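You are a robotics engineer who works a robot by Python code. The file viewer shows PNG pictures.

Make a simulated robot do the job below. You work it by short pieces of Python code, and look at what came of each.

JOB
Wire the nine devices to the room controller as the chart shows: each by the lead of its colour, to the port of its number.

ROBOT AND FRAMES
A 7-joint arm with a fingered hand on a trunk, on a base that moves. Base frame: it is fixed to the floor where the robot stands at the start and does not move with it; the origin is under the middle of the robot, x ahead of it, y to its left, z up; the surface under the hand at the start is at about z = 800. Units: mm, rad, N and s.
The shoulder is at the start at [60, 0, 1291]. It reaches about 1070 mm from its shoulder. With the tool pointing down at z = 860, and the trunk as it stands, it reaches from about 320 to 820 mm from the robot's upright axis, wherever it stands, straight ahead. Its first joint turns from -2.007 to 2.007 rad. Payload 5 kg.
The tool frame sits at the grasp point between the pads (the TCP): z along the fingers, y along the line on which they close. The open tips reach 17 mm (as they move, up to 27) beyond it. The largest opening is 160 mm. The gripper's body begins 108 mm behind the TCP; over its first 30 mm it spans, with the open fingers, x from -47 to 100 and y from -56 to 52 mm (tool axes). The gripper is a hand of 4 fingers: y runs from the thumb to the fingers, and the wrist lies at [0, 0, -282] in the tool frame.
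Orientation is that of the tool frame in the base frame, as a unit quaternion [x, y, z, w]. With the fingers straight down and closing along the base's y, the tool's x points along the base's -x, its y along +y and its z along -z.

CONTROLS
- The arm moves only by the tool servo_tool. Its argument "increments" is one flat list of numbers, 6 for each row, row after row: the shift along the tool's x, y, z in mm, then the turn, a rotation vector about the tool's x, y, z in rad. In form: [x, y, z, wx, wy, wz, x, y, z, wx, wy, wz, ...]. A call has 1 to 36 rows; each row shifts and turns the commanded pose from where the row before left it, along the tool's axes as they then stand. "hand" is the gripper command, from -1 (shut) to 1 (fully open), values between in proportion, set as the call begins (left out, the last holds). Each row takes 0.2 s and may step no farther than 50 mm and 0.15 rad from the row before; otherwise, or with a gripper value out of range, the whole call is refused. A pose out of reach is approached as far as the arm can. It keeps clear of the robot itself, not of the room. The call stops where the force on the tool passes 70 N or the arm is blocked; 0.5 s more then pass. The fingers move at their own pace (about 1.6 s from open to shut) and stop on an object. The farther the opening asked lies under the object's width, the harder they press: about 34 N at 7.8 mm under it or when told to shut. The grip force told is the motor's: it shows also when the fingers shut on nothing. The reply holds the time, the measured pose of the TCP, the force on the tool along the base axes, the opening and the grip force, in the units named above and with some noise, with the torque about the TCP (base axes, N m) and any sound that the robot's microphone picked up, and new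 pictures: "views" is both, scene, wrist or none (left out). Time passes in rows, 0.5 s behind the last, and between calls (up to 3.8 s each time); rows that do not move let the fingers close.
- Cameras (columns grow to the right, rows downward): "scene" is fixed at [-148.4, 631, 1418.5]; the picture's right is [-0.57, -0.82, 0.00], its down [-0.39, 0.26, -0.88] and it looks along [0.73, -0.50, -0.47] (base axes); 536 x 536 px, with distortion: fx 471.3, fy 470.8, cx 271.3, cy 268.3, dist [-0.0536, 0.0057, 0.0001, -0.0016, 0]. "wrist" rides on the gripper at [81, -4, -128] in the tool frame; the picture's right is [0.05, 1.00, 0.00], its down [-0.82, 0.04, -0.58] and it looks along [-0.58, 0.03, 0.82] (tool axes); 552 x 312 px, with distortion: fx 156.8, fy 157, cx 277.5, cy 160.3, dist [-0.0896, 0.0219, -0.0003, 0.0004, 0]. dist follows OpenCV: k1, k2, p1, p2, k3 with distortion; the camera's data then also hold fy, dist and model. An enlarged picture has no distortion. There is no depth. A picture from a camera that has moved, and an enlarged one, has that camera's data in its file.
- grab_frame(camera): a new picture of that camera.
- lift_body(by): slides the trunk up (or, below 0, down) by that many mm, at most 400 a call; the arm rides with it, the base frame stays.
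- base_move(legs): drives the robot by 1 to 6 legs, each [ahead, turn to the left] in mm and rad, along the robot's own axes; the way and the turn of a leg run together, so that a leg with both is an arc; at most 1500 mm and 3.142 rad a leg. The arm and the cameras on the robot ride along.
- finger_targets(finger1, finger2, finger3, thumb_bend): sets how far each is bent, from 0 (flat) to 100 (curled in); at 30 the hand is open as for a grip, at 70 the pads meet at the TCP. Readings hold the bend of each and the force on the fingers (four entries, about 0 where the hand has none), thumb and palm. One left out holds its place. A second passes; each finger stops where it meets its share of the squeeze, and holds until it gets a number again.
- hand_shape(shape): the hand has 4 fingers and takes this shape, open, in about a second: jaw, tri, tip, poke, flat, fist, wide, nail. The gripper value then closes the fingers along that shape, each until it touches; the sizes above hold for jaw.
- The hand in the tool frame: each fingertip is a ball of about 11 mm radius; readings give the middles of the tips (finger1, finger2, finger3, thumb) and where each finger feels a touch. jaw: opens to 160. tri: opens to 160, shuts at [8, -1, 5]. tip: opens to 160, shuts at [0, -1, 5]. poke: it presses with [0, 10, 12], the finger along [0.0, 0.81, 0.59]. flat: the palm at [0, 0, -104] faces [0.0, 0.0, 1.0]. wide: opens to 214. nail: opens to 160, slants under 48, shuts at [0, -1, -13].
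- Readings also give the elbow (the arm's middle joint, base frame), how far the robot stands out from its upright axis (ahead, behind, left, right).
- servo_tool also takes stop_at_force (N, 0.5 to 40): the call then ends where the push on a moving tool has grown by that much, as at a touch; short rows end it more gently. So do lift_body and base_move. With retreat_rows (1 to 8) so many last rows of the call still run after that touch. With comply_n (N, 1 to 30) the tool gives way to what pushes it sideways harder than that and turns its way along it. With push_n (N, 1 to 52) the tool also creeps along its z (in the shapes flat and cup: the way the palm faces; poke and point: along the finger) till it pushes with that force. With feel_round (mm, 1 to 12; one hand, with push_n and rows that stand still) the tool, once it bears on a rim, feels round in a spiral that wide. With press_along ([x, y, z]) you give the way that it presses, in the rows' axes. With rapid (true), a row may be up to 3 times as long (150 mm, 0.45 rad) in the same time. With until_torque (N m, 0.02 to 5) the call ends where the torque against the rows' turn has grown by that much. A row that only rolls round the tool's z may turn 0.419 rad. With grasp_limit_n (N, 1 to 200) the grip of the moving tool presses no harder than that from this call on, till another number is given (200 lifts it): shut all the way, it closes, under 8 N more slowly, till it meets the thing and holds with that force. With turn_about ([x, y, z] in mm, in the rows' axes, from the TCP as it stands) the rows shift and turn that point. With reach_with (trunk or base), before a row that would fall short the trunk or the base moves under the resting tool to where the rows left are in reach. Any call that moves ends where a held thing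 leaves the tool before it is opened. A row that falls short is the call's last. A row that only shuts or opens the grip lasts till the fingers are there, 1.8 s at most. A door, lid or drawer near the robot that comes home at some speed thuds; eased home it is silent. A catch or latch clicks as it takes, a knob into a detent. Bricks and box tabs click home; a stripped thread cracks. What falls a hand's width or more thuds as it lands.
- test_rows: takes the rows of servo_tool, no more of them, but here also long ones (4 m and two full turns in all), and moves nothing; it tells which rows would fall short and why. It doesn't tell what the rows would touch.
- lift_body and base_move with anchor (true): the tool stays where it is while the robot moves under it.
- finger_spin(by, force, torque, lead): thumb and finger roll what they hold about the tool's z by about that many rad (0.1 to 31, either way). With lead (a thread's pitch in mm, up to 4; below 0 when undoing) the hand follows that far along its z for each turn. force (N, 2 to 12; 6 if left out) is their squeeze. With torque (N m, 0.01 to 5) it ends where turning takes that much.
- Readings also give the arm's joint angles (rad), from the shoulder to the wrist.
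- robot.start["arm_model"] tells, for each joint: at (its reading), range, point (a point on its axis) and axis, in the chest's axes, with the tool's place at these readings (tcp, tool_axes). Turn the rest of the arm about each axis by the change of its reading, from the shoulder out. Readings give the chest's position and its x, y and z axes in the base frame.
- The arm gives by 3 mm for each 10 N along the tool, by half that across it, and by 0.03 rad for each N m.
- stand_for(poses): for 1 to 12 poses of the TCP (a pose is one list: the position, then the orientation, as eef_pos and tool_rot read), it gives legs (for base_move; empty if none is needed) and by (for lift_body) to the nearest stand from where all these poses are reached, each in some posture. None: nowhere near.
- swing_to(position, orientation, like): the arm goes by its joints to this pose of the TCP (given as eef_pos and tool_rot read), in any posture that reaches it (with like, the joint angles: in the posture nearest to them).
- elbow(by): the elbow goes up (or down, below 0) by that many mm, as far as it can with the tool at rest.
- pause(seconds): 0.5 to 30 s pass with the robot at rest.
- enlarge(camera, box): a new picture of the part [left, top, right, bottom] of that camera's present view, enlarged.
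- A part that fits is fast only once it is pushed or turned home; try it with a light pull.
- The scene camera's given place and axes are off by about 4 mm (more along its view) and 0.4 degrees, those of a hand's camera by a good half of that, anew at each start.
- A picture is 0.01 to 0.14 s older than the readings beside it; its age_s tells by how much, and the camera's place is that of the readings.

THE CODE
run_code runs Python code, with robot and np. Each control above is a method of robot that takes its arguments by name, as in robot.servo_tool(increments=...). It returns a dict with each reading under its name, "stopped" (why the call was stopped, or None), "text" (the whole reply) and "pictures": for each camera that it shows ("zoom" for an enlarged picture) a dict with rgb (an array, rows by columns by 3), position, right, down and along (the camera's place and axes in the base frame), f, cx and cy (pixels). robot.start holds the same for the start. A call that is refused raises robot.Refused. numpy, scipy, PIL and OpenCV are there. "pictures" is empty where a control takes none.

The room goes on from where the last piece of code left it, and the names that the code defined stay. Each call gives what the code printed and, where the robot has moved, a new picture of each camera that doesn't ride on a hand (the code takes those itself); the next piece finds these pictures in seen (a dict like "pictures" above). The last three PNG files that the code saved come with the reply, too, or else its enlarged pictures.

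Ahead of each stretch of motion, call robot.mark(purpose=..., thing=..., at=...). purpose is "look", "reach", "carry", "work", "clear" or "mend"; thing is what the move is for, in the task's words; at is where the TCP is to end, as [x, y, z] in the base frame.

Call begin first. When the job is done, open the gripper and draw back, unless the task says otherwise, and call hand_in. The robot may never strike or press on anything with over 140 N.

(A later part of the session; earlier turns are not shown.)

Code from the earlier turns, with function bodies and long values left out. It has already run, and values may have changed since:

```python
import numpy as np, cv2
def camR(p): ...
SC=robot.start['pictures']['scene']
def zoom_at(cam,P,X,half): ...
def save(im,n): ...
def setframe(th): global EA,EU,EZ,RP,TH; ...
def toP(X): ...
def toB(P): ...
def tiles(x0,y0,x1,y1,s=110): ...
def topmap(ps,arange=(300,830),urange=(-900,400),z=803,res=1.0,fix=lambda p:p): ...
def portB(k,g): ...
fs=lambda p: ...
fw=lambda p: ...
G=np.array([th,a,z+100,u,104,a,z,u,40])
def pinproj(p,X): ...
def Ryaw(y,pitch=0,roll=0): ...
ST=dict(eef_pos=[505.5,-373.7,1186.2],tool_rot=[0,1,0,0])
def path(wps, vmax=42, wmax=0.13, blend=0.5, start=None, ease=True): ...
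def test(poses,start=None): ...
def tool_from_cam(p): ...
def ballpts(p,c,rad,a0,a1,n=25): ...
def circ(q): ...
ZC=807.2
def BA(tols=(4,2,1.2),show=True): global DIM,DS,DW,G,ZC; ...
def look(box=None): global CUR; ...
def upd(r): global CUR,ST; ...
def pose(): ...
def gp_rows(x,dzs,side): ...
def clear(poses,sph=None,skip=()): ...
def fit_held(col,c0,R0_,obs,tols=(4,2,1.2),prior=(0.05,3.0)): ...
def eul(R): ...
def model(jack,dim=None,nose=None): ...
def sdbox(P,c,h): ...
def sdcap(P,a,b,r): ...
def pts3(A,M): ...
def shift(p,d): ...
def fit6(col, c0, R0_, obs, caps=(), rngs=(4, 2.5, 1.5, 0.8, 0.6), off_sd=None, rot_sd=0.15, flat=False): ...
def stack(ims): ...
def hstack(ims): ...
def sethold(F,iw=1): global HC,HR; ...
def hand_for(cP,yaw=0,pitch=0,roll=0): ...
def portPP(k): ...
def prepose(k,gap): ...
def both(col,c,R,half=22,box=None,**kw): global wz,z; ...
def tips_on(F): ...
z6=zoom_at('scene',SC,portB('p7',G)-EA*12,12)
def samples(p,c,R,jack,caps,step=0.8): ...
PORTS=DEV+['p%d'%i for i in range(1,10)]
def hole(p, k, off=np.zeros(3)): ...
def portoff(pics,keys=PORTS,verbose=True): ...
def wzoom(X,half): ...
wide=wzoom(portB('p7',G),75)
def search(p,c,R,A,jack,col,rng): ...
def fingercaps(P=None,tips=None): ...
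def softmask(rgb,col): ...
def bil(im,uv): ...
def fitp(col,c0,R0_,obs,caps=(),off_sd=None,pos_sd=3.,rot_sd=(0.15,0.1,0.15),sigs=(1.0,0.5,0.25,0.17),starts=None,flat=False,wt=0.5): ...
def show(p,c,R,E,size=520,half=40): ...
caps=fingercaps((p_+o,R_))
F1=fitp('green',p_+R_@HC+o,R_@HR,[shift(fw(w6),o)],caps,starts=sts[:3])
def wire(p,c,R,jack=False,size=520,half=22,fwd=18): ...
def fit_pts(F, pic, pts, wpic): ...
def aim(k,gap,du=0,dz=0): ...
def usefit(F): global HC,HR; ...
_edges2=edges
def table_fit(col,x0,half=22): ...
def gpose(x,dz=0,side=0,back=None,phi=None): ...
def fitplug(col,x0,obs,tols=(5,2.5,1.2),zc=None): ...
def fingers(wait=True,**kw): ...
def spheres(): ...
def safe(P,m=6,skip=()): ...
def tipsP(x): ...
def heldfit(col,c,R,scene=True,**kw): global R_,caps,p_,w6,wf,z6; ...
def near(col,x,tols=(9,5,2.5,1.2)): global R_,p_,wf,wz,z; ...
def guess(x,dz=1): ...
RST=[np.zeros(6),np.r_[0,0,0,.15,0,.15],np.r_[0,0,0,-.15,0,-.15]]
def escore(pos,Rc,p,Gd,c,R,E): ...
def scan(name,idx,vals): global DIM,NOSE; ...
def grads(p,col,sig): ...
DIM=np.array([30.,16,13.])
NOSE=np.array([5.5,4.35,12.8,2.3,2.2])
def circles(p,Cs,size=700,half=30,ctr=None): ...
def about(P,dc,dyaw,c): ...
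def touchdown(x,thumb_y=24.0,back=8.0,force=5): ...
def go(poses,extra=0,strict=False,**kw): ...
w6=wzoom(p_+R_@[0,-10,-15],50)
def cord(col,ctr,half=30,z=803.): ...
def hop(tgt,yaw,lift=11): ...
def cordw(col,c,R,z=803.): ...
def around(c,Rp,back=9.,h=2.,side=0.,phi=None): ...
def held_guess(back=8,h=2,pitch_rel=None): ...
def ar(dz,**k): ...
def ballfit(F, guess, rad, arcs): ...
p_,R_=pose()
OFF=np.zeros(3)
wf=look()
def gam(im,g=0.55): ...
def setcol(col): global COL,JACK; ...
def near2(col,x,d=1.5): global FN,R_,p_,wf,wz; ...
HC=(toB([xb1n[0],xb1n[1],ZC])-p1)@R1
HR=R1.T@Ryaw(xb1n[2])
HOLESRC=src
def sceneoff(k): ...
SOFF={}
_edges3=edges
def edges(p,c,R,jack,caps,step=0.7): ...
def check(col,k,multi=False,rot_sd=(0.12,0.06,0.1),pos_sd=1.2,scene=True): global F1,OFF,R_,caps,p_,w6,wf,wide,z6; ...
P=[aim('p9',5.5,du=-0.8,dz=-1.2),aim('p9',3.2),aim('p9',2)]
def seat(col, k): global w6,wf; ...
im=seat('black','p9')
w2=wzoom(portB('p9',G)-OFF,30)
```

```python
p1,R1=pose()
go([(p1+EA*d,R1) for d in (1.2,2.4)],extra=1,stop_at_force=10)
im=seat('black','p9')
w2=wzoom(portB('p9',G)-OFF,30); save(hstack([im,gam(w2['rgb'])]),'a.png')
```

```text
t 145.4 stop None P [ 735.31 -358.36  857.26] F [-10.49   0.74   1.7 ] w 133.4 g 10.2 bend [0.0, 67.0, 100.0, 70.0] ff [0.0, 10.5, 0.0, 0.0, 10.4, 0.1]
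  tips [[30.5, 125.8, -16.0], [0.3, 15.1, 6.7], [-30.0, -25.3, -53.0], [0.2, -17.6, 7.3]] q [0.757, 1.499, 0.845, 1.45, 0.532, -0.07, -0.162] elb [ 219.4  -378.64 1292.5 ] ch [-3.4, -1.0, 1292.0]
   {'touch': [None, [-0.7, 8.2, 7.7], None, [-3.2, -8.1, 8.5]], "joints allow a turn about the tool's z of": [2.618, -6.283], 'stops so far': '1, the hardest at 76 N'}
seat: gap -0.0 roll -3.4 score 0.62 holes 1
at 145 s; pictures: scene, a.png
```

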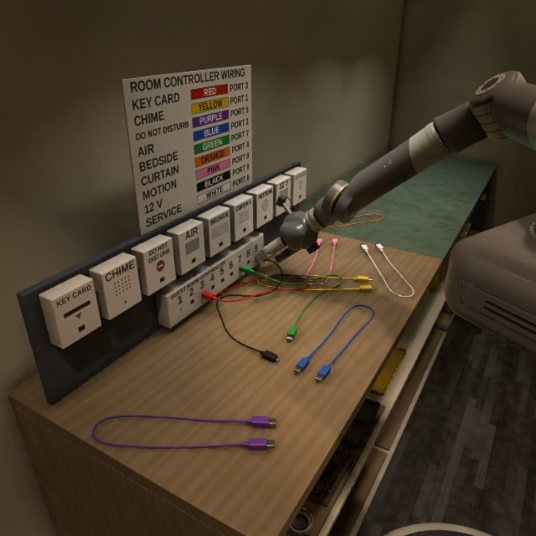

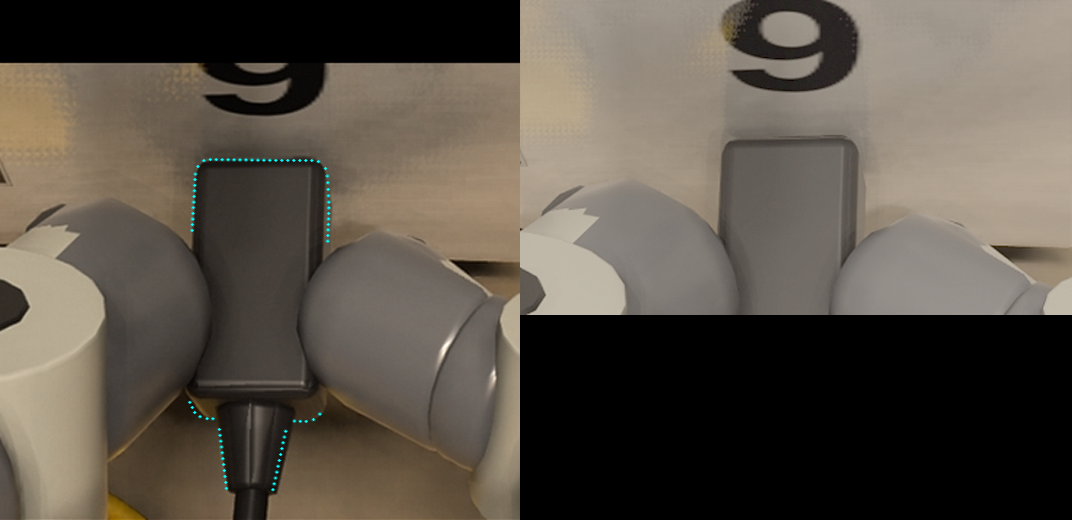

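```python
p1,R1=pose()
robot.mark(purpose='work',thing='light pull on black plug in port 9',at=list(p1-EA*3))
go([(p1-EA*d,R1) for d in (3,5.5,7.2)],extra=2)
im=seat('black','p9'); save(im,'a.png')
TL=tiles(150,200,460,400)
save(topmap(TL,(330,830),(-850,130),res=0.9,fix=fs),'b.png')
```

```text
t 146.5 stop None P [ 732.64 -356.63  856.84] F [ 2.26 -2.94  1.8 ] w 133.3 g 8.1 bend [0.0, 67.0, 100.0, 70.0] ff [0.0, 9.4, 0.0, 0.0, 6.9, 0.0]
  tips [[30.5, 125.8, -16.0], [0.0, 16.2, 8.0], [-30.0, -25.3, -53.0], [0.2, -17.6, 7.3]] q [0.771, 1.506, 0.855, 1.463, 0.525, -0.08, -0.166] elb [ 217.75 -380.74 1291.5 ] ch [0.1, -0.0, 1292.8]
   {'mean force': [3.18, -1.11, 1.29], 'touch': [None, [-0.7, 7.9, 9.1], None, [-2.8, -8.4, 8.3]], "joints allow a turn about the tool's z of": [2.618, -6.283], 'stops so far': '1, the hardest at 76 N'}
seat: gap 0.4 roll -6.9 score 0.72 holes 1
at 147 s; pictures: scene, a.png, b.png
```

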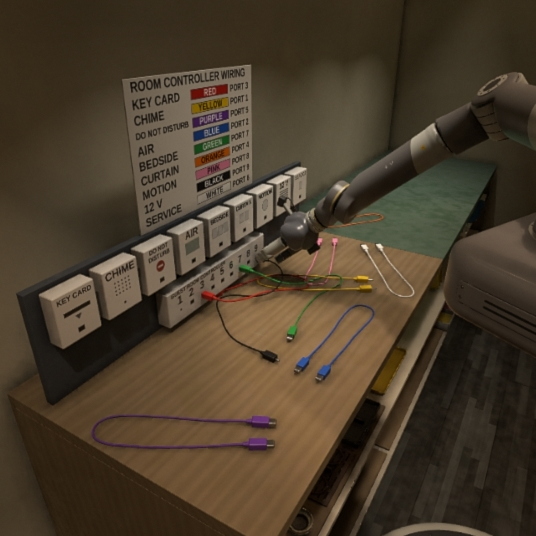

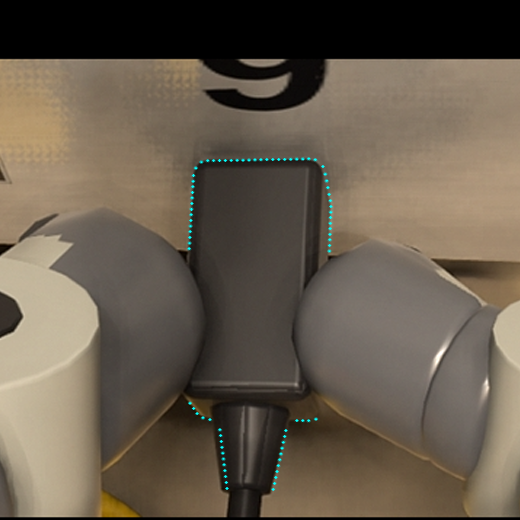

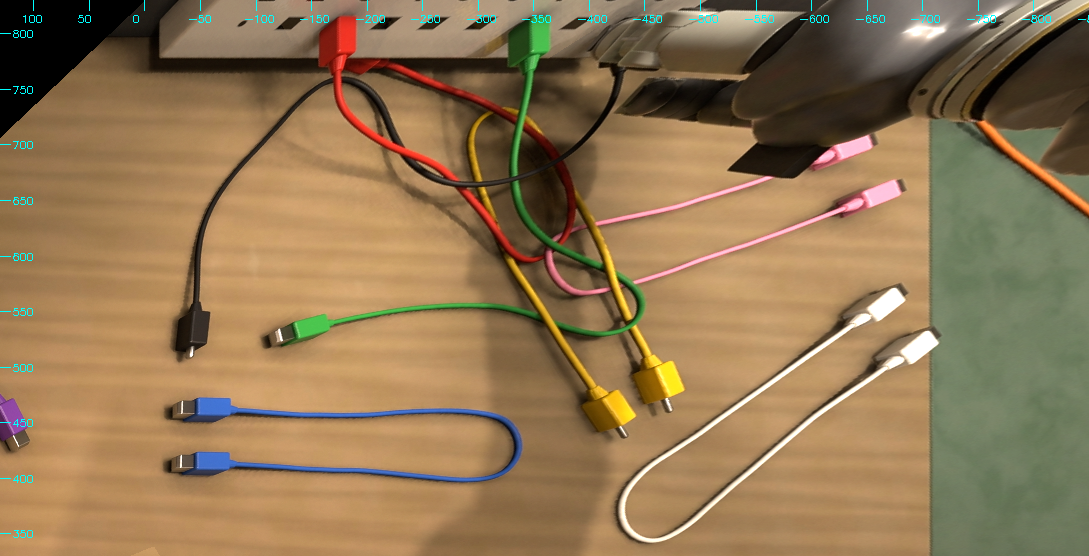

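```python
setcol('pink')
xpB,i2=table_fit('pink',(652,-650,-1.2),half=16)
xpA,i1=table_fit('pink',(695,-625,-1.25),half=16)
wf=look(); wz=wzoom(toB([675,-630,ZC]),50)
save(hstack([i1,i2]),'a.png')
save(hstack([gam(zoom_at('scene',SC,toB([690,-220,820]),45)['rgb'],0.8),wz['rgb']]),'b.png')
p1,R1=pose(); g1=gpose(xpA,dz=20,side=1)
P=path([(p1-EA*14+EZ*7,R1),(p1-EA*55+EZ*35-EU*30,Ryaw(-0.25)@R1),gpose([xpA[0]-15,xpA[1]+30,xpA[2]+0.15],dz=50),g1]); safe(P,m=2); test(P)
```

```text
pink [ 647.37 -641.21   -1.19] n [256] rms 0.19
pink [ 689.48 -614.82   -1.23] n [132] rms 0.23
{'panel': (15.6, 'thpip', 14), 'table': (17.8, 'thtip', 14)}
15 every row is in reach
fingertips at the last pose, as now bent (base frame): [[794.0, -348.0, 870.0], [870.0, -268.0, 832.0], [854.0, -193.0, 854.0], [893.0, -244.0, 833.0]]
at 147 s; pictures: scene, a.png, b.png
```

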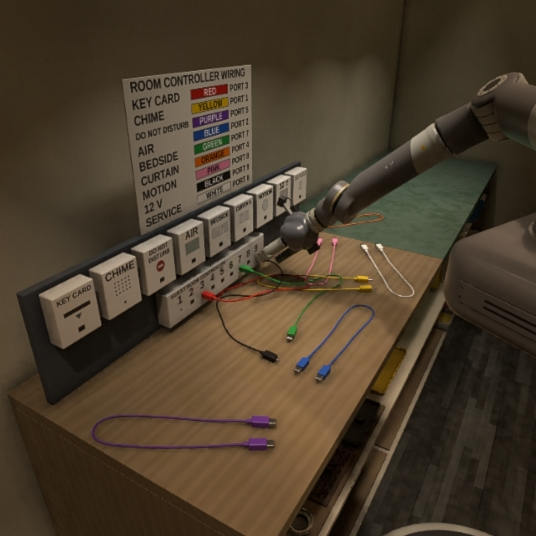

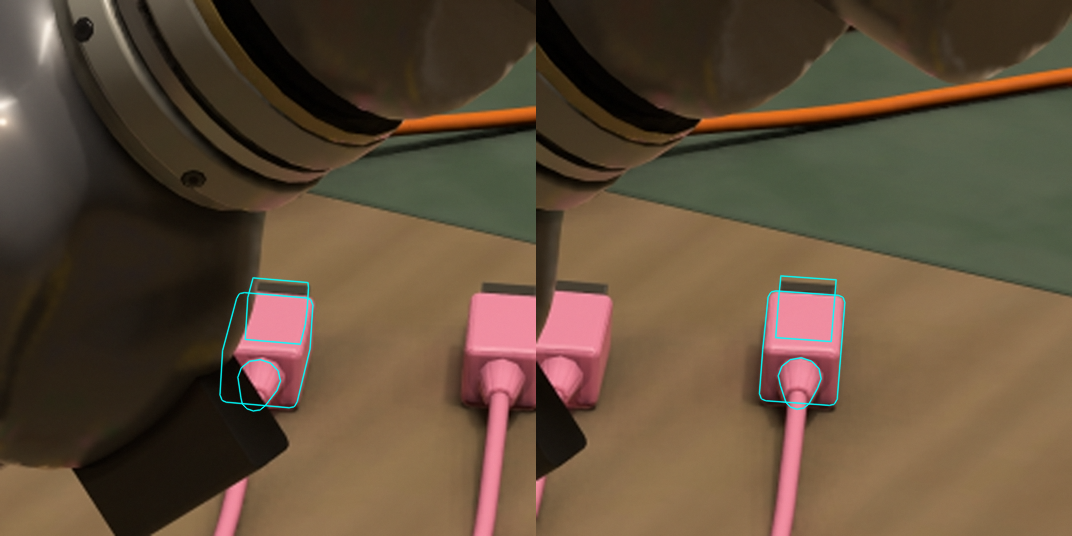

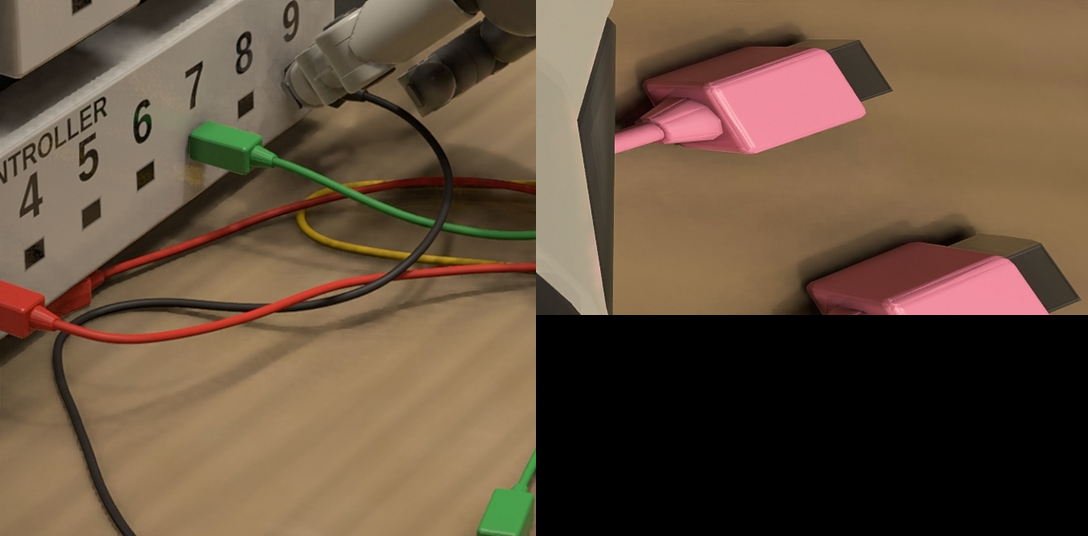

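```python
robot.mark(purpose='clear',thing='black plug in port 9',at=list(p1-EA*55+EZ*35))
fingers(finger2=64.5,thumb_bend=64,wait=False)
robot.mark(purpose='reach',thing='pink lead plug',at=list(gpose(xpA)[0]))
p1,R1=pose()
P=path([(p1-EA*14+EZ*7,R1),(p1-EA*55+EZ*35-EU*30,Ryaw(-0.25)@R1),gpose([xpA[0]-15,xpA[1]+30,xpA[2]+0.15],dz=50),g1]); go(safe(P,m=2))
xpAn=near2('pink',xpA,d=3)
save(gam(wz['rgb'],0.8),'b.png')
```

```text
t 147.4 stop None P [ 733.27 -356.07  856.11] F [0.44 0.23 0.4 ] w 142.9 g 0.0 bend [0.0, 64.0, 100.0, 63.0] ff [0.0, 0.0, 0.1, 0.0, 0.1, 0.1]
  tips [[30.5, 125.8, -16.0], [0.0, 23.4, 7.1], [-30.0, -25.3, -53.0], [0.5, -27.0, 4.3]] q [0.771, 1.506, 0.853, 1.464, 0.524, -0.079, -0.166] elb [ 215.54 -379.81 1287.8 ] ch [-0.1, 0.1, 1292.7]
   {'mean force': [0.85, -0.45, 0.3], 'stops so far': '1, the hardest at 76 N'}
{'panel': (15.6, 'thpip', 14), 'table': (19.8, 'f2tip', 14)}
t 150.8 stop None P [ 683.15 -603.93  837.47] F [1.16 0.12 0.5 ] w 141.1 g 0.1 bend [0.0, 64.0, 100.0, 64.0] ff [0.0, 0.0, 0.0, 0.1, 0.1, 0.0]
  tips [[30.5, 125.8, -16.0], [0.6, 21.6, 6.9], [-30.0, -25.3, -53.0], [0.2, -24.7, 3.5]] q [0.56, 1.667, 0.962, 0.934, 1.199, -1.028, 0.393] elb [ 285.48 -331.27 1228.4 ] ch [-0.8, -0.2, 1288.6]
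   {"joints allow a turn about the tool's z of": [2.618, -3.491], 'stops so far': '1, the hardest at 76 N'}
pink [ 686.81 -615.73   -1.23] 807.8806468088795 [193] [0.92] tips in plug frame: finger [ -7.09 -21.13  25.11] thumb [-9.69 25.17 27.27]
at 151 s; pictures: scene, a.png, b.png
```

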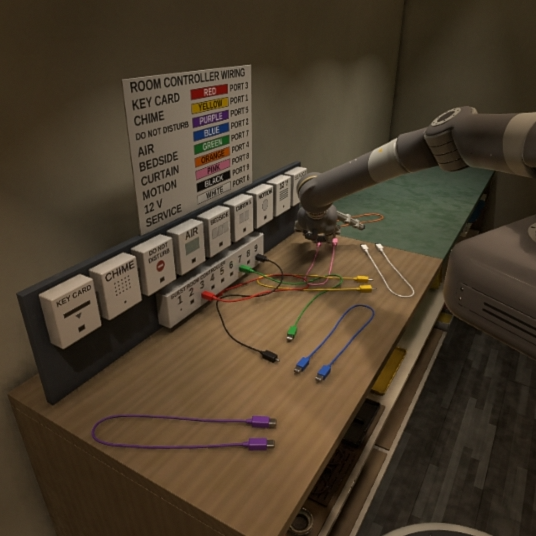

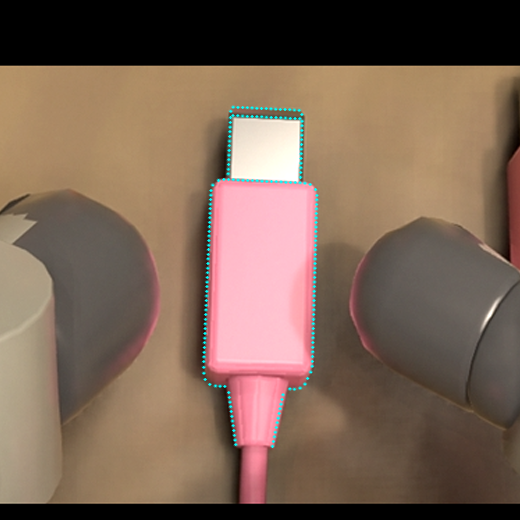

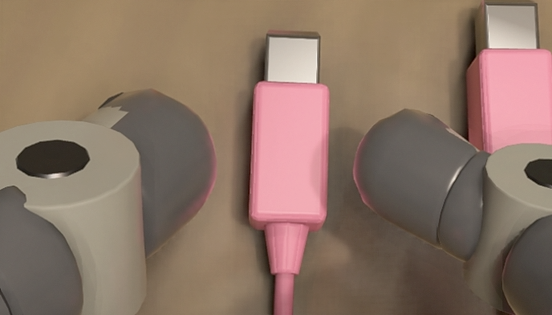

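```python
def pick(col,x,back=8.5,f=69.5,t=69.5,force=4):
    global HC,HR
    touchdown(x,thumb_y=25,back=back,force=force)
    fingers(finger2=f,thumb_bend=t,wait=False)
    x=near2(col,x,d=1.2)
    p1,R1=pose(); HC=(toB([x[0],x[1],ZC])-p1)@R1; HR=R1.T@Ryaw(x[2]); return x
xpAn=pick('pink',xpAn,back=9)
p1,R1=pose(); tg=prepose('p8',9)
W1=[(p1+EZ*4,R1),(p1+EZ*10,R1)]
P=W1+path([hand_for([675,-580,845],-1.05),hand_for([655,-440,868],-0.45),hand_for([670,-325,866],-0.05),tg],start=W1[-1])
safe(P,m=3); test(P)
```

```text
t 153.0 stop stopped in row 7: the force on the tool changed by as much as was asked; the commanded pose now lies on the row's line, as far along as the tool got P [ 683.75 -601.84  818.01] F [0.52 0.86 1.2 ] w 139.9 g 0.5 bend [0.0, 64.0, 100.0, 64.0] ff [0.0, 0.0, 0.0, 0.0, 1.5, 0.0]
  tips [[30.5, 125.8, -16.0], [0.6, 21.6, 6.9], [-30.0, -25.3, -53.0], [-0.3, -24.2, 3.2]] q [0.545, 1.698, 0.944, 0.897, 1.176, -0.997, 0.401] elb [ 289.34 -326.35 1216.5 ] ch [-1.0, -0.1, 1288.5]
   {'touch': [None, None, None, [-7.7, -27.0, 18.7]], "joints allow a turn about the tool's z of": [2.618, -3.491], 'stops so far': '1, the hardest at 76 N', 'stopped in row 7': "the force on the tool changed by as much as was asked; the commanded pose now lies on the row's line, as far along as the tool got"}
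t 154.3 stop None P [ 683.05 -603.29  818.62] F [-0.54  0.26  0.7 ] w 132.9 g 7.8 bend [0.0, 67.0, 100.0, 65.0] ff [0.0, 7.9, 0.1, 0.0, 7.2, 0.0]
  tips [[30.5, 125.8, -16.0], [0.2, 16.1, 6.3], [-30.0, -25.3, -53.0], [0.1, -17.1, 1.0]] q [0.545, 1.696, 0.942, 0.897, 1.176, -1.0, 0.4] elb [ 289.34 -326.35 1216.5 ] ch [-1.0, -0.2, 1288.5]
   {'mean force': [0.23, 0.62, 2.85], 'touch': [None, [-0.8, 8.8, 6.6], None, [0.2, -6.5, 3.7]], 'stops so far': '1, the hardest at 76 N'}
pink [ 690.23 -614.66   -1.04] 807.8643134130025 [145] [0.69] tips in plug frame: finger [-12.07 -17.09   6.46] thumb [-9.34 16.22 10.12]
{'panel': (18.0, 'thpip', 1), 'table': (5.3, 'f2tip', 0)}
14 every row is in reach
fingertips at the last pose, as now bent (base frame): [[822.0, -103.0, 889.0], [790.0, 3.0, 852.0], [719.0, 27.0, 873.0], [778.0, 35.0, 856.0]]
at 154 s; pictures: scene, a.png
```

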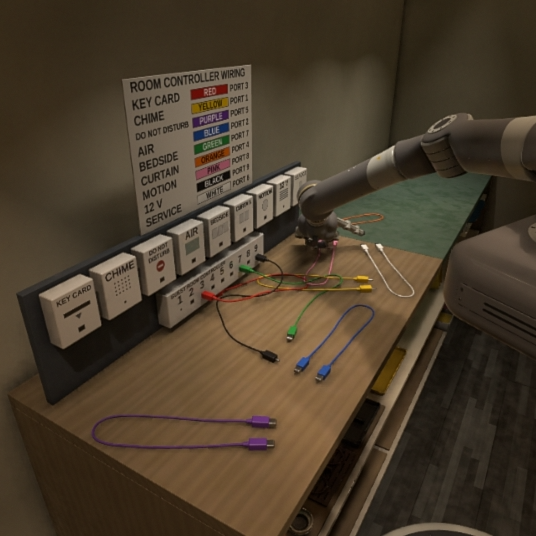

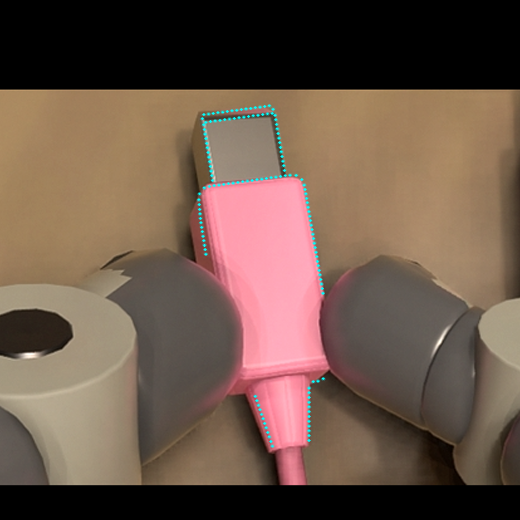

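```python
c=toB([xpAn[0],xpAn[1],ZC+1.5])
F=heldfit('pink',c,Ryaw(xpAn[2],0,0.15),scene=True,starts=RST,rot_sd=(0.25,0.1,0.15))
save(gam(z6['rgb'],0.8),'b.png')
```

```text
plug [ 689.31 -613.69  810.83] ypr [-59.37   1.72   9.67] off [-0.95 -1.   -1.06] [0, 143] [0, 0.85]
tips in plug frame: finger [-10.47 -17.49   5.13] thumb [-7.83 15.97  3.22]
at 154 s; pictures: a.png, b.png
```

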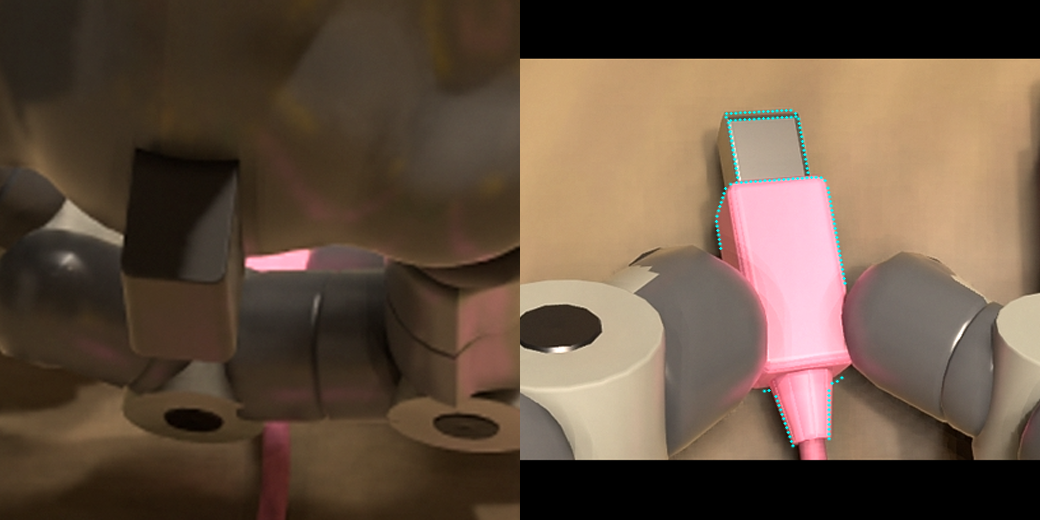

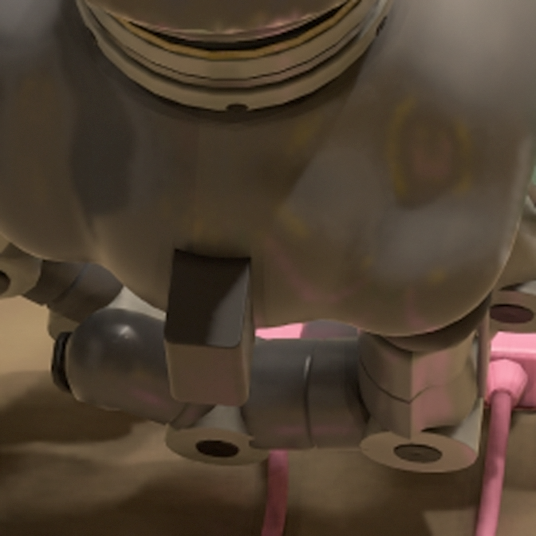

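```python
sethold(F)
DONE={'p7':'green','p3':'red','p9':'black'}
def nclear(P,tips=None,verbose=True):
    caps=fingercaps(P,tips); names=['ftip','flink','fmid','fdip','ttip','tlink','tmid','tdip']; out={}
    for k in DONE:
        c=portB(k,G)-EA*15; best=(99,'')
        for (a,b,r),n in zip(caps,names):
            X=(np.linspace(a,b,14)-c)@Ryaw(0); d=sdbox(X,0,DIM/2-1.5)-1.5-(r-0.9); d2=sdcap(X,np.array([-15.,0,0]),np.array([-24.,0,0]),3.6)-(r-0.9)
            if n in('fdip','tdip'): d=d+2; d2=d2+2
            m=min(d.min(),d2.min())
            if m<best[0]: best=(round(float(m),1),n+('B' if d2.min()<d.min() else ''))
        if best[0]<15: out[k]=best
    return out
for g in (4,0,-3,-6,-9,-12.8): print(g,nclear(prepose('p8',g)))
tg=prepose('p8',9); p1,R1=pose()
W1=[(p1+EZ*4,R1),(p1+EZ*10,R1)]
P=W1+path([hand_for([675,-580,845],-0.9,0,0.12),hand_for([655,-440,868],-0.35,0,0.05),hand_for([670,-325,862],-0.03),tg],start=W1[-1])
safe(P,m=3); test(P); clear([prepose('p8',-12.8)],spheres())
```

```text
4 {'p7': (-0.4, 'tlinkB'), 'p9': (8.7, 'ftip')}
0 {'p7': (-3.1, 'tdipB'), 'p9': (6.3, 'ftip')}
-3 {'p7': (-5.2, 'tdipB'), 'p9': (4.9, 'ftip')}
-6 {'p7': (-7.4, 'tdipB'), 'p9': (4.0, 'ftip')}
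-9 {'p7': (-9.2, 'tdipB'), 'p9': (3.0, 'flink')}
-12.8 {'p7': (-9.9, 'tdipB'), 'p9': (1.8, 'flink')}
{'panel': (18.0, 'thpip', 1), 'table': (5.3, 'f2tip', 0)}
13 every row is in reach
fingertips at the last pose, as now bent (base frame): [[819.0, -96.0, 905.0], [792.0, 3.0, 850.0], [719.0, 29.0, 861.0], [779.0, 35.0, 849.0]]
{'panel': (8.9, 'thtip', 0), 'board': (38.9, 'thtip', 0), 'table': (33.9, 'thtip', 0)}
at 154 s; pictures: scene
```

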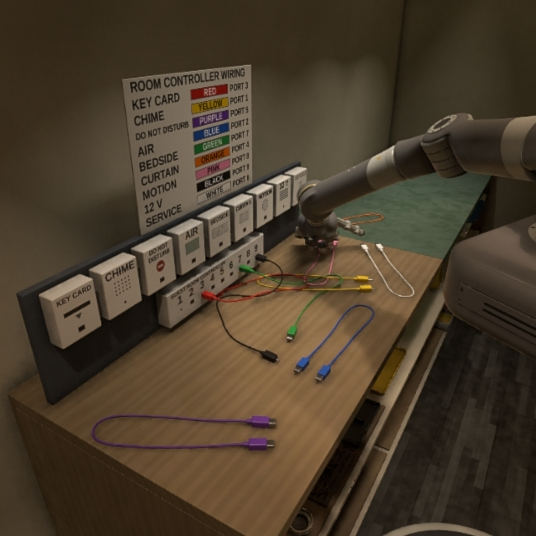

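```python
def aim(k,gap,du=0,dz=0,yaw=0,pitch=0,roll=0,off=True):
    Rp=Ryaw(*np.radians([yaw,pitch,roll])); tip=portB(k,G)-EA*gap+EU*du+EZ*dz
    c=tip-Rp[:,0]*(DIM[0]/2+NOSE[2]); R=Rp@HR.T; return c-R@HC-(OFF if off else 0),R
for g in (4,0,-3,-6): print(g,nclear(aim('p8',g,pitch=7,roll=3,off=False)))
tg=aim('p8',8,dz=2,pitch=7,roll=3,off=False)
P=W1+path([hand_for([675,-580,845],-0.9,0,0.12),hand_for([655,-440,868],-0.35,0.05,0.08),hand_for([675,-322,866],-0.03,0.1,0.05),tg],start=W1[-1])
safe(P,m=3)
robot.mark(purpose='carry',thing='pink lead plug to controller port 8',at=list(tg[0]))
go(P)
check('pink','p8',multi=True,rot_sd=(0.15,0.12,0.15),pos_sd=2)
save(hstack([gam(wide['rgb'],.8),gam(zoom_at('scene',SC,portB('p8',G)-EA*35,24)['rgb'],.8)]),'b.png')
```

```text
4 {'p7': (4.2, 'tdipB'), 'p9': (8.3, 'ftip')}
0 {'p7': (1.6, 'tdipB'), 'p9': (6.1, 'ftip')}
-3 {'p7': (-0.1, 'tdipB'), 'p9': (4.8, 'ftip')}
-6 {'p7': (-1.3, 'tdipB'), 'p9': (4.0, 'ftip')}
{'panel': (18.0, 'thpip', 1), 'table': (5.3, 'f2tip', 0)}
t 157.4 stop None P [ 718.13 -319.25  858.79] F [ 0.01 -0.22  0.2 ] w 133.5 g 7.4 bend [0.0, 67.0, 100.0, 64.0] ff [0.0, 7.9, 0.1, 0.0, 7.7, 0.1]
  tips [[30.5, 125.8, -16.0], [0.1, 15.5, 6.8], [-30.0, -25.3, -53.0], [0.2, -17.9, -0.3]] q [0.621, 1.379, 0.813, 1.67, 0.764, -0.632, 0.119] elb [ 264.74 -349.03 1337.5 ] ch [0.1, 0.4, 1287.4]
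   {'touch': [None, [-0.9, 7.4, 5.9], None, [-0.7, -7.7, 4.8]], "joints allow a turn about the tool's z of": [1.745, -6.283], 'stops so far': '1, the hardest at 76 N'}
holes [('p8', np.float64(0.99))] off [ 0.05  0.77 -0.11] res [-0.  0.]
scene holes [('CURT', 1.07), ('p5', 1.01), ('p6', 1.01)] off [-0.14  0.19  0.05]
ypr [ 2.7  -3.79  4.87] [150, 90] [0.74, 0.14] tip [-5.44  1.79  6.8 ]  predicted [-6.08 -0.14  1.75] [-0.03  6.99  3.27]
tips in plug frame: finger [-10.56 -16.84   7.19] thumb [-7.19 17.08  5.21]
at 157 s; pictures: scene, a.png, b.png
```

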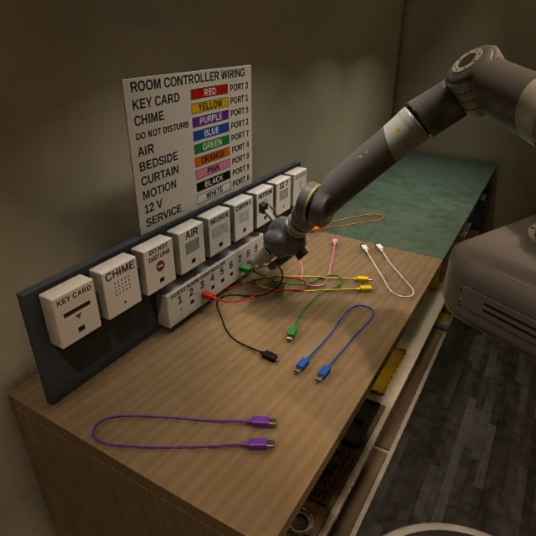

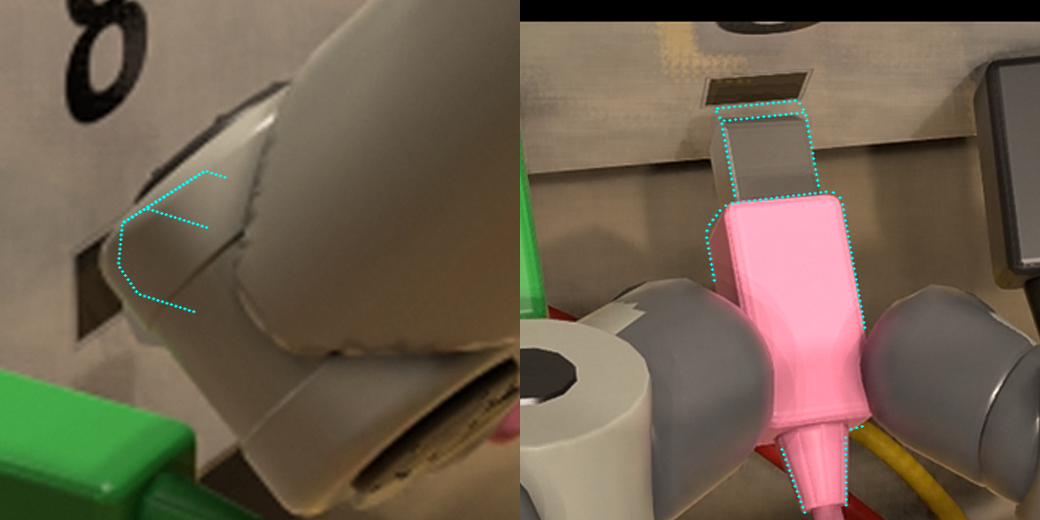

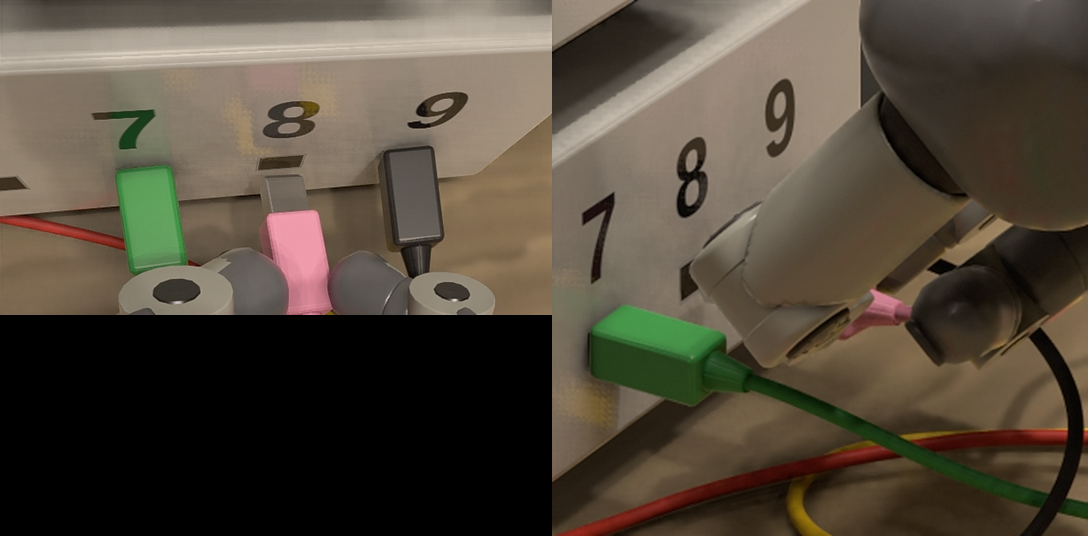

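```python
check('pink','p8',multi=True,rot_sd=(0.15,0.12,0.15),pos_sd=2,scene=False)
def overlay(k,F,back=22,half=30):
    zs=shift(fs(zoom_at('scene',SC,F['c']-F['R'][:,0]*8,16)),SOFF.get(k,np.zeros(3))); E=_edges2(zs,F['c'],F['R'],COL in('black','yellow'),[])
    return show(zs,F['c']-F['R'][:,0]*10,F['R'],(E[0]+[10,0,0],),half=half)
save(overlay('p8',F1),'b.png')
```

```text
holes [('p8', np.float64(0.99))] off [ 0.05  0.77 -0.11] res [-0.  0.]
ypr [1.13 5.41 5.3 ] [145] [0.76] tip [-5.76  1.09  2.74]  predicted [-6.08 -0.14  1.75] [-0.03  6.99  3.27]
tips in plug frame: finger [-10.54 -17.33   5.28] thumb [-8.29 16.69  3.48]
at 157 s; pictures: a.png, b.png
```

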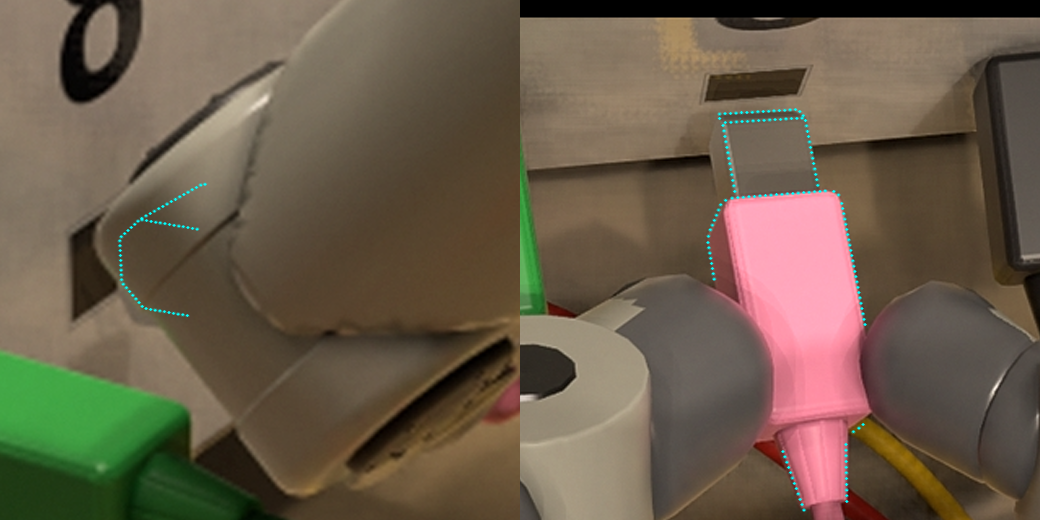

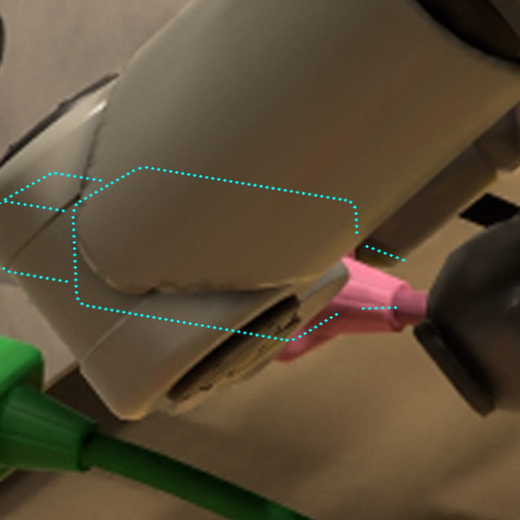

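```python
def edges(p,c,R,jack,caps,step=0.7):
    if 'caps' in p:
        X,T_,K=_edges3(p,c,R,jack,p['caps'],step*0.6)
        uv=pinproj(p,c+X@R.T); sc=np.linalg.norm(c-p['position'])/p['f']; ui=np.round(uv).astype(int); d=p['dist'][ui[:,1],ui[:,0]]*sc
        keep=np.where(K<2,d<p.get('tol',1.6),p.get('nose',True)); return X[keep],T_[keep],K[keep]
    return _edges3(p,c,R,jack,caps,step)
def thumbcaps(p,R):
    t=p+R@ST['fingertips'][3]; td=t+R@[0,-17,-18]; tp=p+R@[0,-58,-54.]; x=R[:,0]
    return [(t,t+[0,0,.1],13.),(t,td,11.5),(td-x*7,td+x*7,12.5),(td,tp,13.)]
def sceneobs(col,c,k=None,off=np.zeros(3),nose=True,half=16):
    global z6
    z6=zoom_at('scene',SC,c,half); zs=dict(shift(fs(z6),SOFF.get(k,np.zeros(3)))); p_,R_=pose()
    zs['caps']=thumbcaps(p_+off,R_); m=softmask(cv2.GaussianBlur(zs['rgb'],(0,0),1.5),col)>0.6
    if col=='black': m=cv2.GaussianBlur(zs['rgb'],(0,0),1.5).max(2)<40
    zs['dist']=cv2.distanceTransform((~m).astype(np.uint8),cv2.DIST_L2,3); zs['nose']=nose; return zs
def check(col,k,multi=False,rot_sd=(0.12,0.06,0.1),pos_sd=1.2,scene=True,nose=True):
    global p_,R_,wf,wide,w6,z6,OFF,F1,caps
    wf=look(); p_,R_=pose(); wide=wzoom(portB(k,G),95 if k[0]=='p' else 130); OFF,n=portoff([fw(wide)],keys=PORTS)
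    w6=wzoom(p_+R_@HC+EA*6,56); caps=fingercaps((p_+OFF,R_))
    if k not in SOFF:
        o=sceneoff(k)
        if o is not None: SOFF[k]=o
    zs=sceneobs(col,p_+R_@HC+OFF,k,OFF,nose)
    obs=[shift(fw(w6),OFF)]+([zs] if scene else [])
    st=[np.zeros(6),np.r_[0,0,0,.08,0,0],np.r_[0,0,0,-.08,0,0],np.r_[0,0,-1.5,0,0,0],np.r_[0,0,-1,0,.06,0],np.r_[0,0,0,0,-.06,0],np.r_[R_@HR[:,0]*1.2,0,0,0],np.r_[-R_@HR[:,0]*1.2,0,0,0]]
    F1=fitp(col,p_+R_@HC+OFF,R_@HR,obs,caps,starts=st if multi else None,pos_sd=pos_sd,rot_sd=rot_sd)
    jack=col in('yellow','black'); tl=DIM[0]/2+NOSE[2]
    print('ypr',eul(F1['R']),F1['n'],F1['q'],'tip',toP(F1['c']+F1['R'][:,0]*tl)-portPP(k),' predicted',toP(p_+OFF+R_@(HC+HR[:,0]*tl))-portPP(k),eul(R_@HR))
    F1['offs']=np.array([OFF,OFF]); tips_on(F1); c,R=F1['c'],F1['R']
    es=_edges2(zs,c,R,jack,[]); i1=show(zs,c-R[:,0]*3,R,(es[0][::2]+[3,0,0],),half=33)
    save(hstack([i1,show(obs[0],c+R[:,0]*4,R,(F1['E'][0][0]-[4,0,0],),half=34)]),'a.png')
check('pink','p8',multi=True,rot_sd=(0.15,0.12,0.15),pos_sd=2,nose=False)
```

```text
holes [('p6', np.float64(1.01)), ('p8', np.float64(0.99))] off [ 0.13  0.7  -0.33] res [ 0.   -0.01 -0.    0.01]
ypr [ 2.87 -4.08  5.7 ] [150, 37] [0.75, 0.72] tip [-5.71  2.02  7.78]  predicted [-6.   -0.21  1.53] [-0.03  6.99  3.27]
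tips in plug frame: finger [-10.33 -17.04   6.43] thumb [-6.85 16.84  3.94]
at 157 s; pictures: a.png
```

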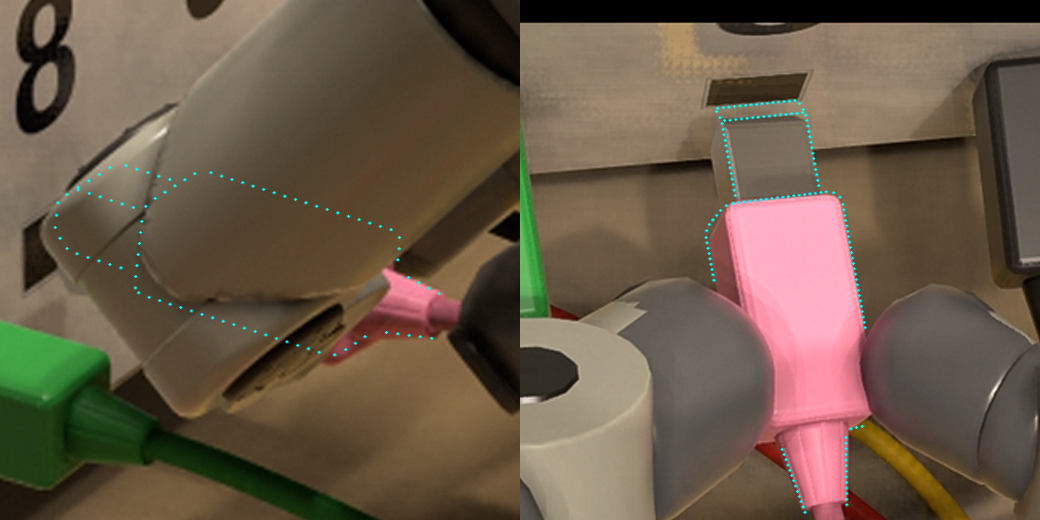

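```python
def refit(col,k,c,R,rot_sd=(0.05,0.015,0.05),pos_sd=1.5,nose=False,sigs=(0.5,0.25,0.17)):
    global F1
    zs=sceneobs(col,c,k,OFF,nose); obs=[shift(fw(w6),OFF),zs]
    F1=fitp(col,c,R,obs,caps,pos_sd=pos_sd,rot_sd=rot_sd,sigs=sigs); jack=col in('yellow','black'); tl=DIM[0]/2+NOSE[2]
    print('ypr',eul(F1['R']),F1['n'],F1['q'],'tip',toP(F1['c']+F1['R'][:,0]*tl)-portPP(k)); F1['offs']=np.array([OFF,OFF]); tips_on(F1); c,R=F1['c'],F1['R']
    es=_edges2(zs,c,R,jack,[]); i1=show(zs,c-R[:,0]*3,R,(es[0][::2]+[3,0,0],),half=33)
    save(hstack([i1,show(obs[0],c+R[:,0]*4,R,(F1['E'][0][0]-[4,0,0],),half=34)]),'a.png')
Rg=Ryaw(*np.radians([1.1,4.5,5.3])); cg=toB(portPP('p8')+[-5.3,0.9,1.2])-Rg[:,0]*27.8
refit('pink','p8',cg,Rg)
```

```text
ypr [1.7 3.9 6.3] [145, 35] [0.74, 0.78] tip [-5.06  0.84  0.93]
tips in plug frame: finger [-11.33 -16.39   8.04] thumb [-8.7  17.57  5.61]
at 157 s; pictures: a.png
```

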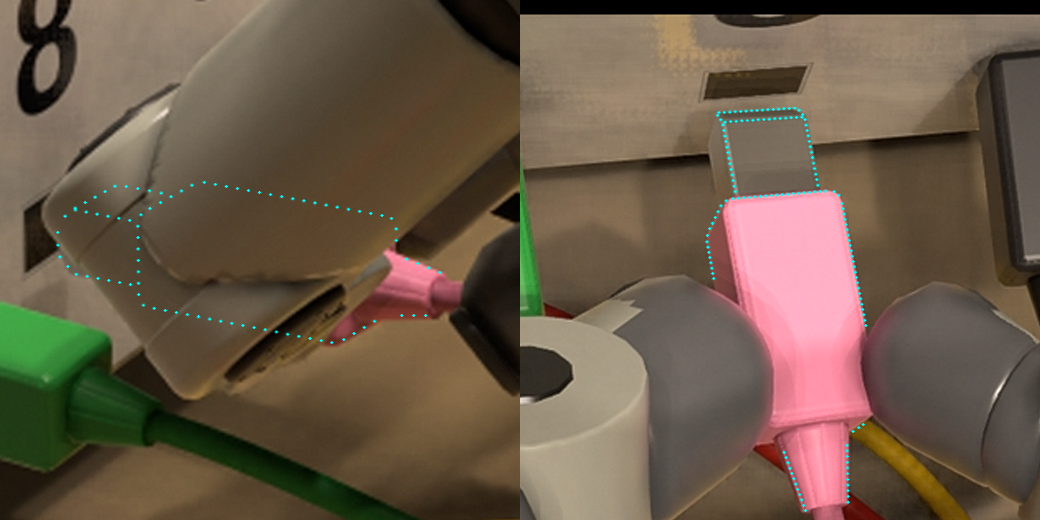

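```python
usefit(F1)
for g in (0,-3,-6,-9,-12.8): print(g,nclear(aim('p8',g,pitch=4,roll=1.5,off=False)))
robot.mark(purpose='work',thing='pink lead plug into controller port 8',at=list(aim('p8',-7)[0]))
go([aim('p8',g,dz=-0.2,yaw=0.3,pitch=4,roll=1.5) for g in (3,1.5,0,-1.5,-3,-4.5,-6,-7)],stop_at_force=4)
def recheck(col,k,**kw):
    global p_,R_,wf,wide,w6,OFF,caps
    wf=look(); p_,R_=pose(); wide=wzoom(portB(k,G),95 if k[0]=='p' else 130); OFF,n=portoff([fw(wide)],keys=PORTS)
    w6=wzoom(p_+R_@HC+EA*6,56); caps=fingercaps((p_+OFF,R_)); tl=DIM[0]/2+NOSE[2]
    print('predicted',toP(p_+OFF+R_@(HC+HR[:,0]*tl))-portPP(k),eul(R_@HR)); refit(col,k,p_+R_@HC+OFF,R_@HR,**kw)
recheck('pink','p8',sigs=(1.0,0.5,0.25,0.17),rot_sd=(0.08,0.03,0.06))
```

```text
0 {'p7': (0.6, 'tdipB'), 'p9': (7.9, 'ftip')}
-3 {'p7': (-1.3, 'tdipB'), 'p9': (6.6, 'ftip')}
-6 {'p7': (-2.8, 'tdipB'), 'p9': (5.7, 'ftip')}
-9 {'p7': (-3.7, 'tdipB'), 'p9': (5.3, 'ftip')}
-12.8 {'p7': (-3.9, 'tdipB'), 'p9': (5.2, 'ftip')}
t 159.6 stop stopped in row 8: the force on the tool changed by as much as was asked; the commanded pose now lies on the row's line, as far along as the tool got P [ 724.66 -318.74  859.59] F [-2.9  -0.29  0.  ] w 133.1 g 8.8 bend [0.0, 67.0, 100.0, 64.0] ff [0.0, 8.6, 0.1, 0.0, 8.9, 0.1]
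  tips [[30.5, 125.8, -16.0], [0.1, 15.5, 6.8], [-30.0, -25.3, -53.0], [0.2, -17.9, -0.3]] q [0.572, 1.389, 0.806, 1.662, 0.763, -0.754, 0.166] elb [ 279.97 -342.28 1332.7 ] ch [-0.1, 0.3, 1287.5]
   {'touch': [None, [-0.3, 8.2, 5.6], None, [0.7, -9.2, 2.9]], "joints allow a turn about the tool's z of": [1.745, -6.283], 'stops so far': '1, the hardest at 76 N', 'stopped in row 8': "the force on the tool changed by as much as was asked; the commanded pose now lies on the row's line, as far along as the tool got"}
holes [('p6', np.float64(1.01)), ('p8', np.float64(0.87))] off [ 2.94  1.51 -5.47] res [ 0.02  0.14 -0.03 -0.27]
predicted [ 4.27  0.46 -3.51] [0.45 4.04 1.07]
ypr [0.69 6.99 0.66] [104, 34] [0.99, 0.51] tip [ 2.94  1.59 -1.9 ]
tips in plug frame: finger [-10.23 -17.46   4.46] thumb [-7.38 16.5   2.43]
at 160 s; pictures: scene, a.png
```

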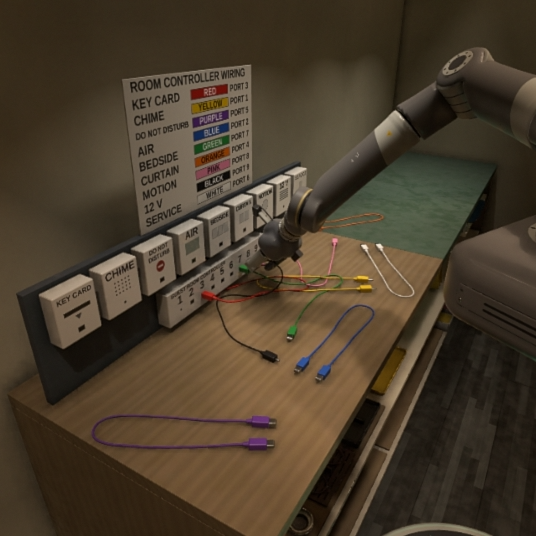

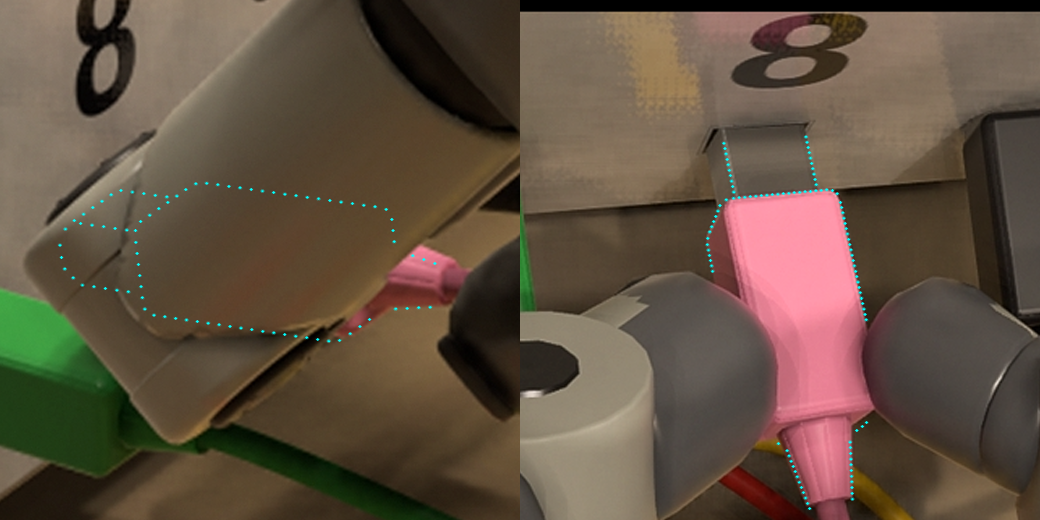

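```python
def recheck(col,k,inside=True,**kw):
    global p_,R_,wf,wide,w6,OFF,caps
    wf=look(); p_,R_=pose(); wide=wzoom(portB(k,G),125 if k[0]=='p' else 140); o,n=portoff([fw(wide)],keys=[q for q in PORTS if q not in DONE and not(inside and q==k)])
    if n: OFF=o
    w6=wzoom(p_+R_@HC+EA*6,56); caps=fingercaps((p_+OFF,R_)); tl=DIM[0]/2+NOSE[2]
    kw.setdefault('sigs',(1.0,0.5,0.25,0.17)); kw.setdefault('rot_sd',(0.08,0.03,0.06))
    print('predicted',toP(p_+OFF+R_@(HC+HR[:,0]*tl))-portPP(k),eul(R_@HR)); refit(col,k,p_+R_@HC+OFF,R_@HR,**kw)
recheck('pink','p8')
```

```text
holes [('p6', np.float64(1.03))] off [0.78 0.14 0.3 ] res [-0. -0.]
predicted [ 2.11 -0.91  2.26] [0.45 4.04 1.07]
ypr [2.38 1.69 0.85] [111, 37] [0.88, 0.9] tip [ 2.12 -0.23  2.2 ]
tips in plug frame: finger [-11.55 -15.77   9.61] thumb [-7.86 18.09  7.24]
at 160 s; pictures: a.png
```

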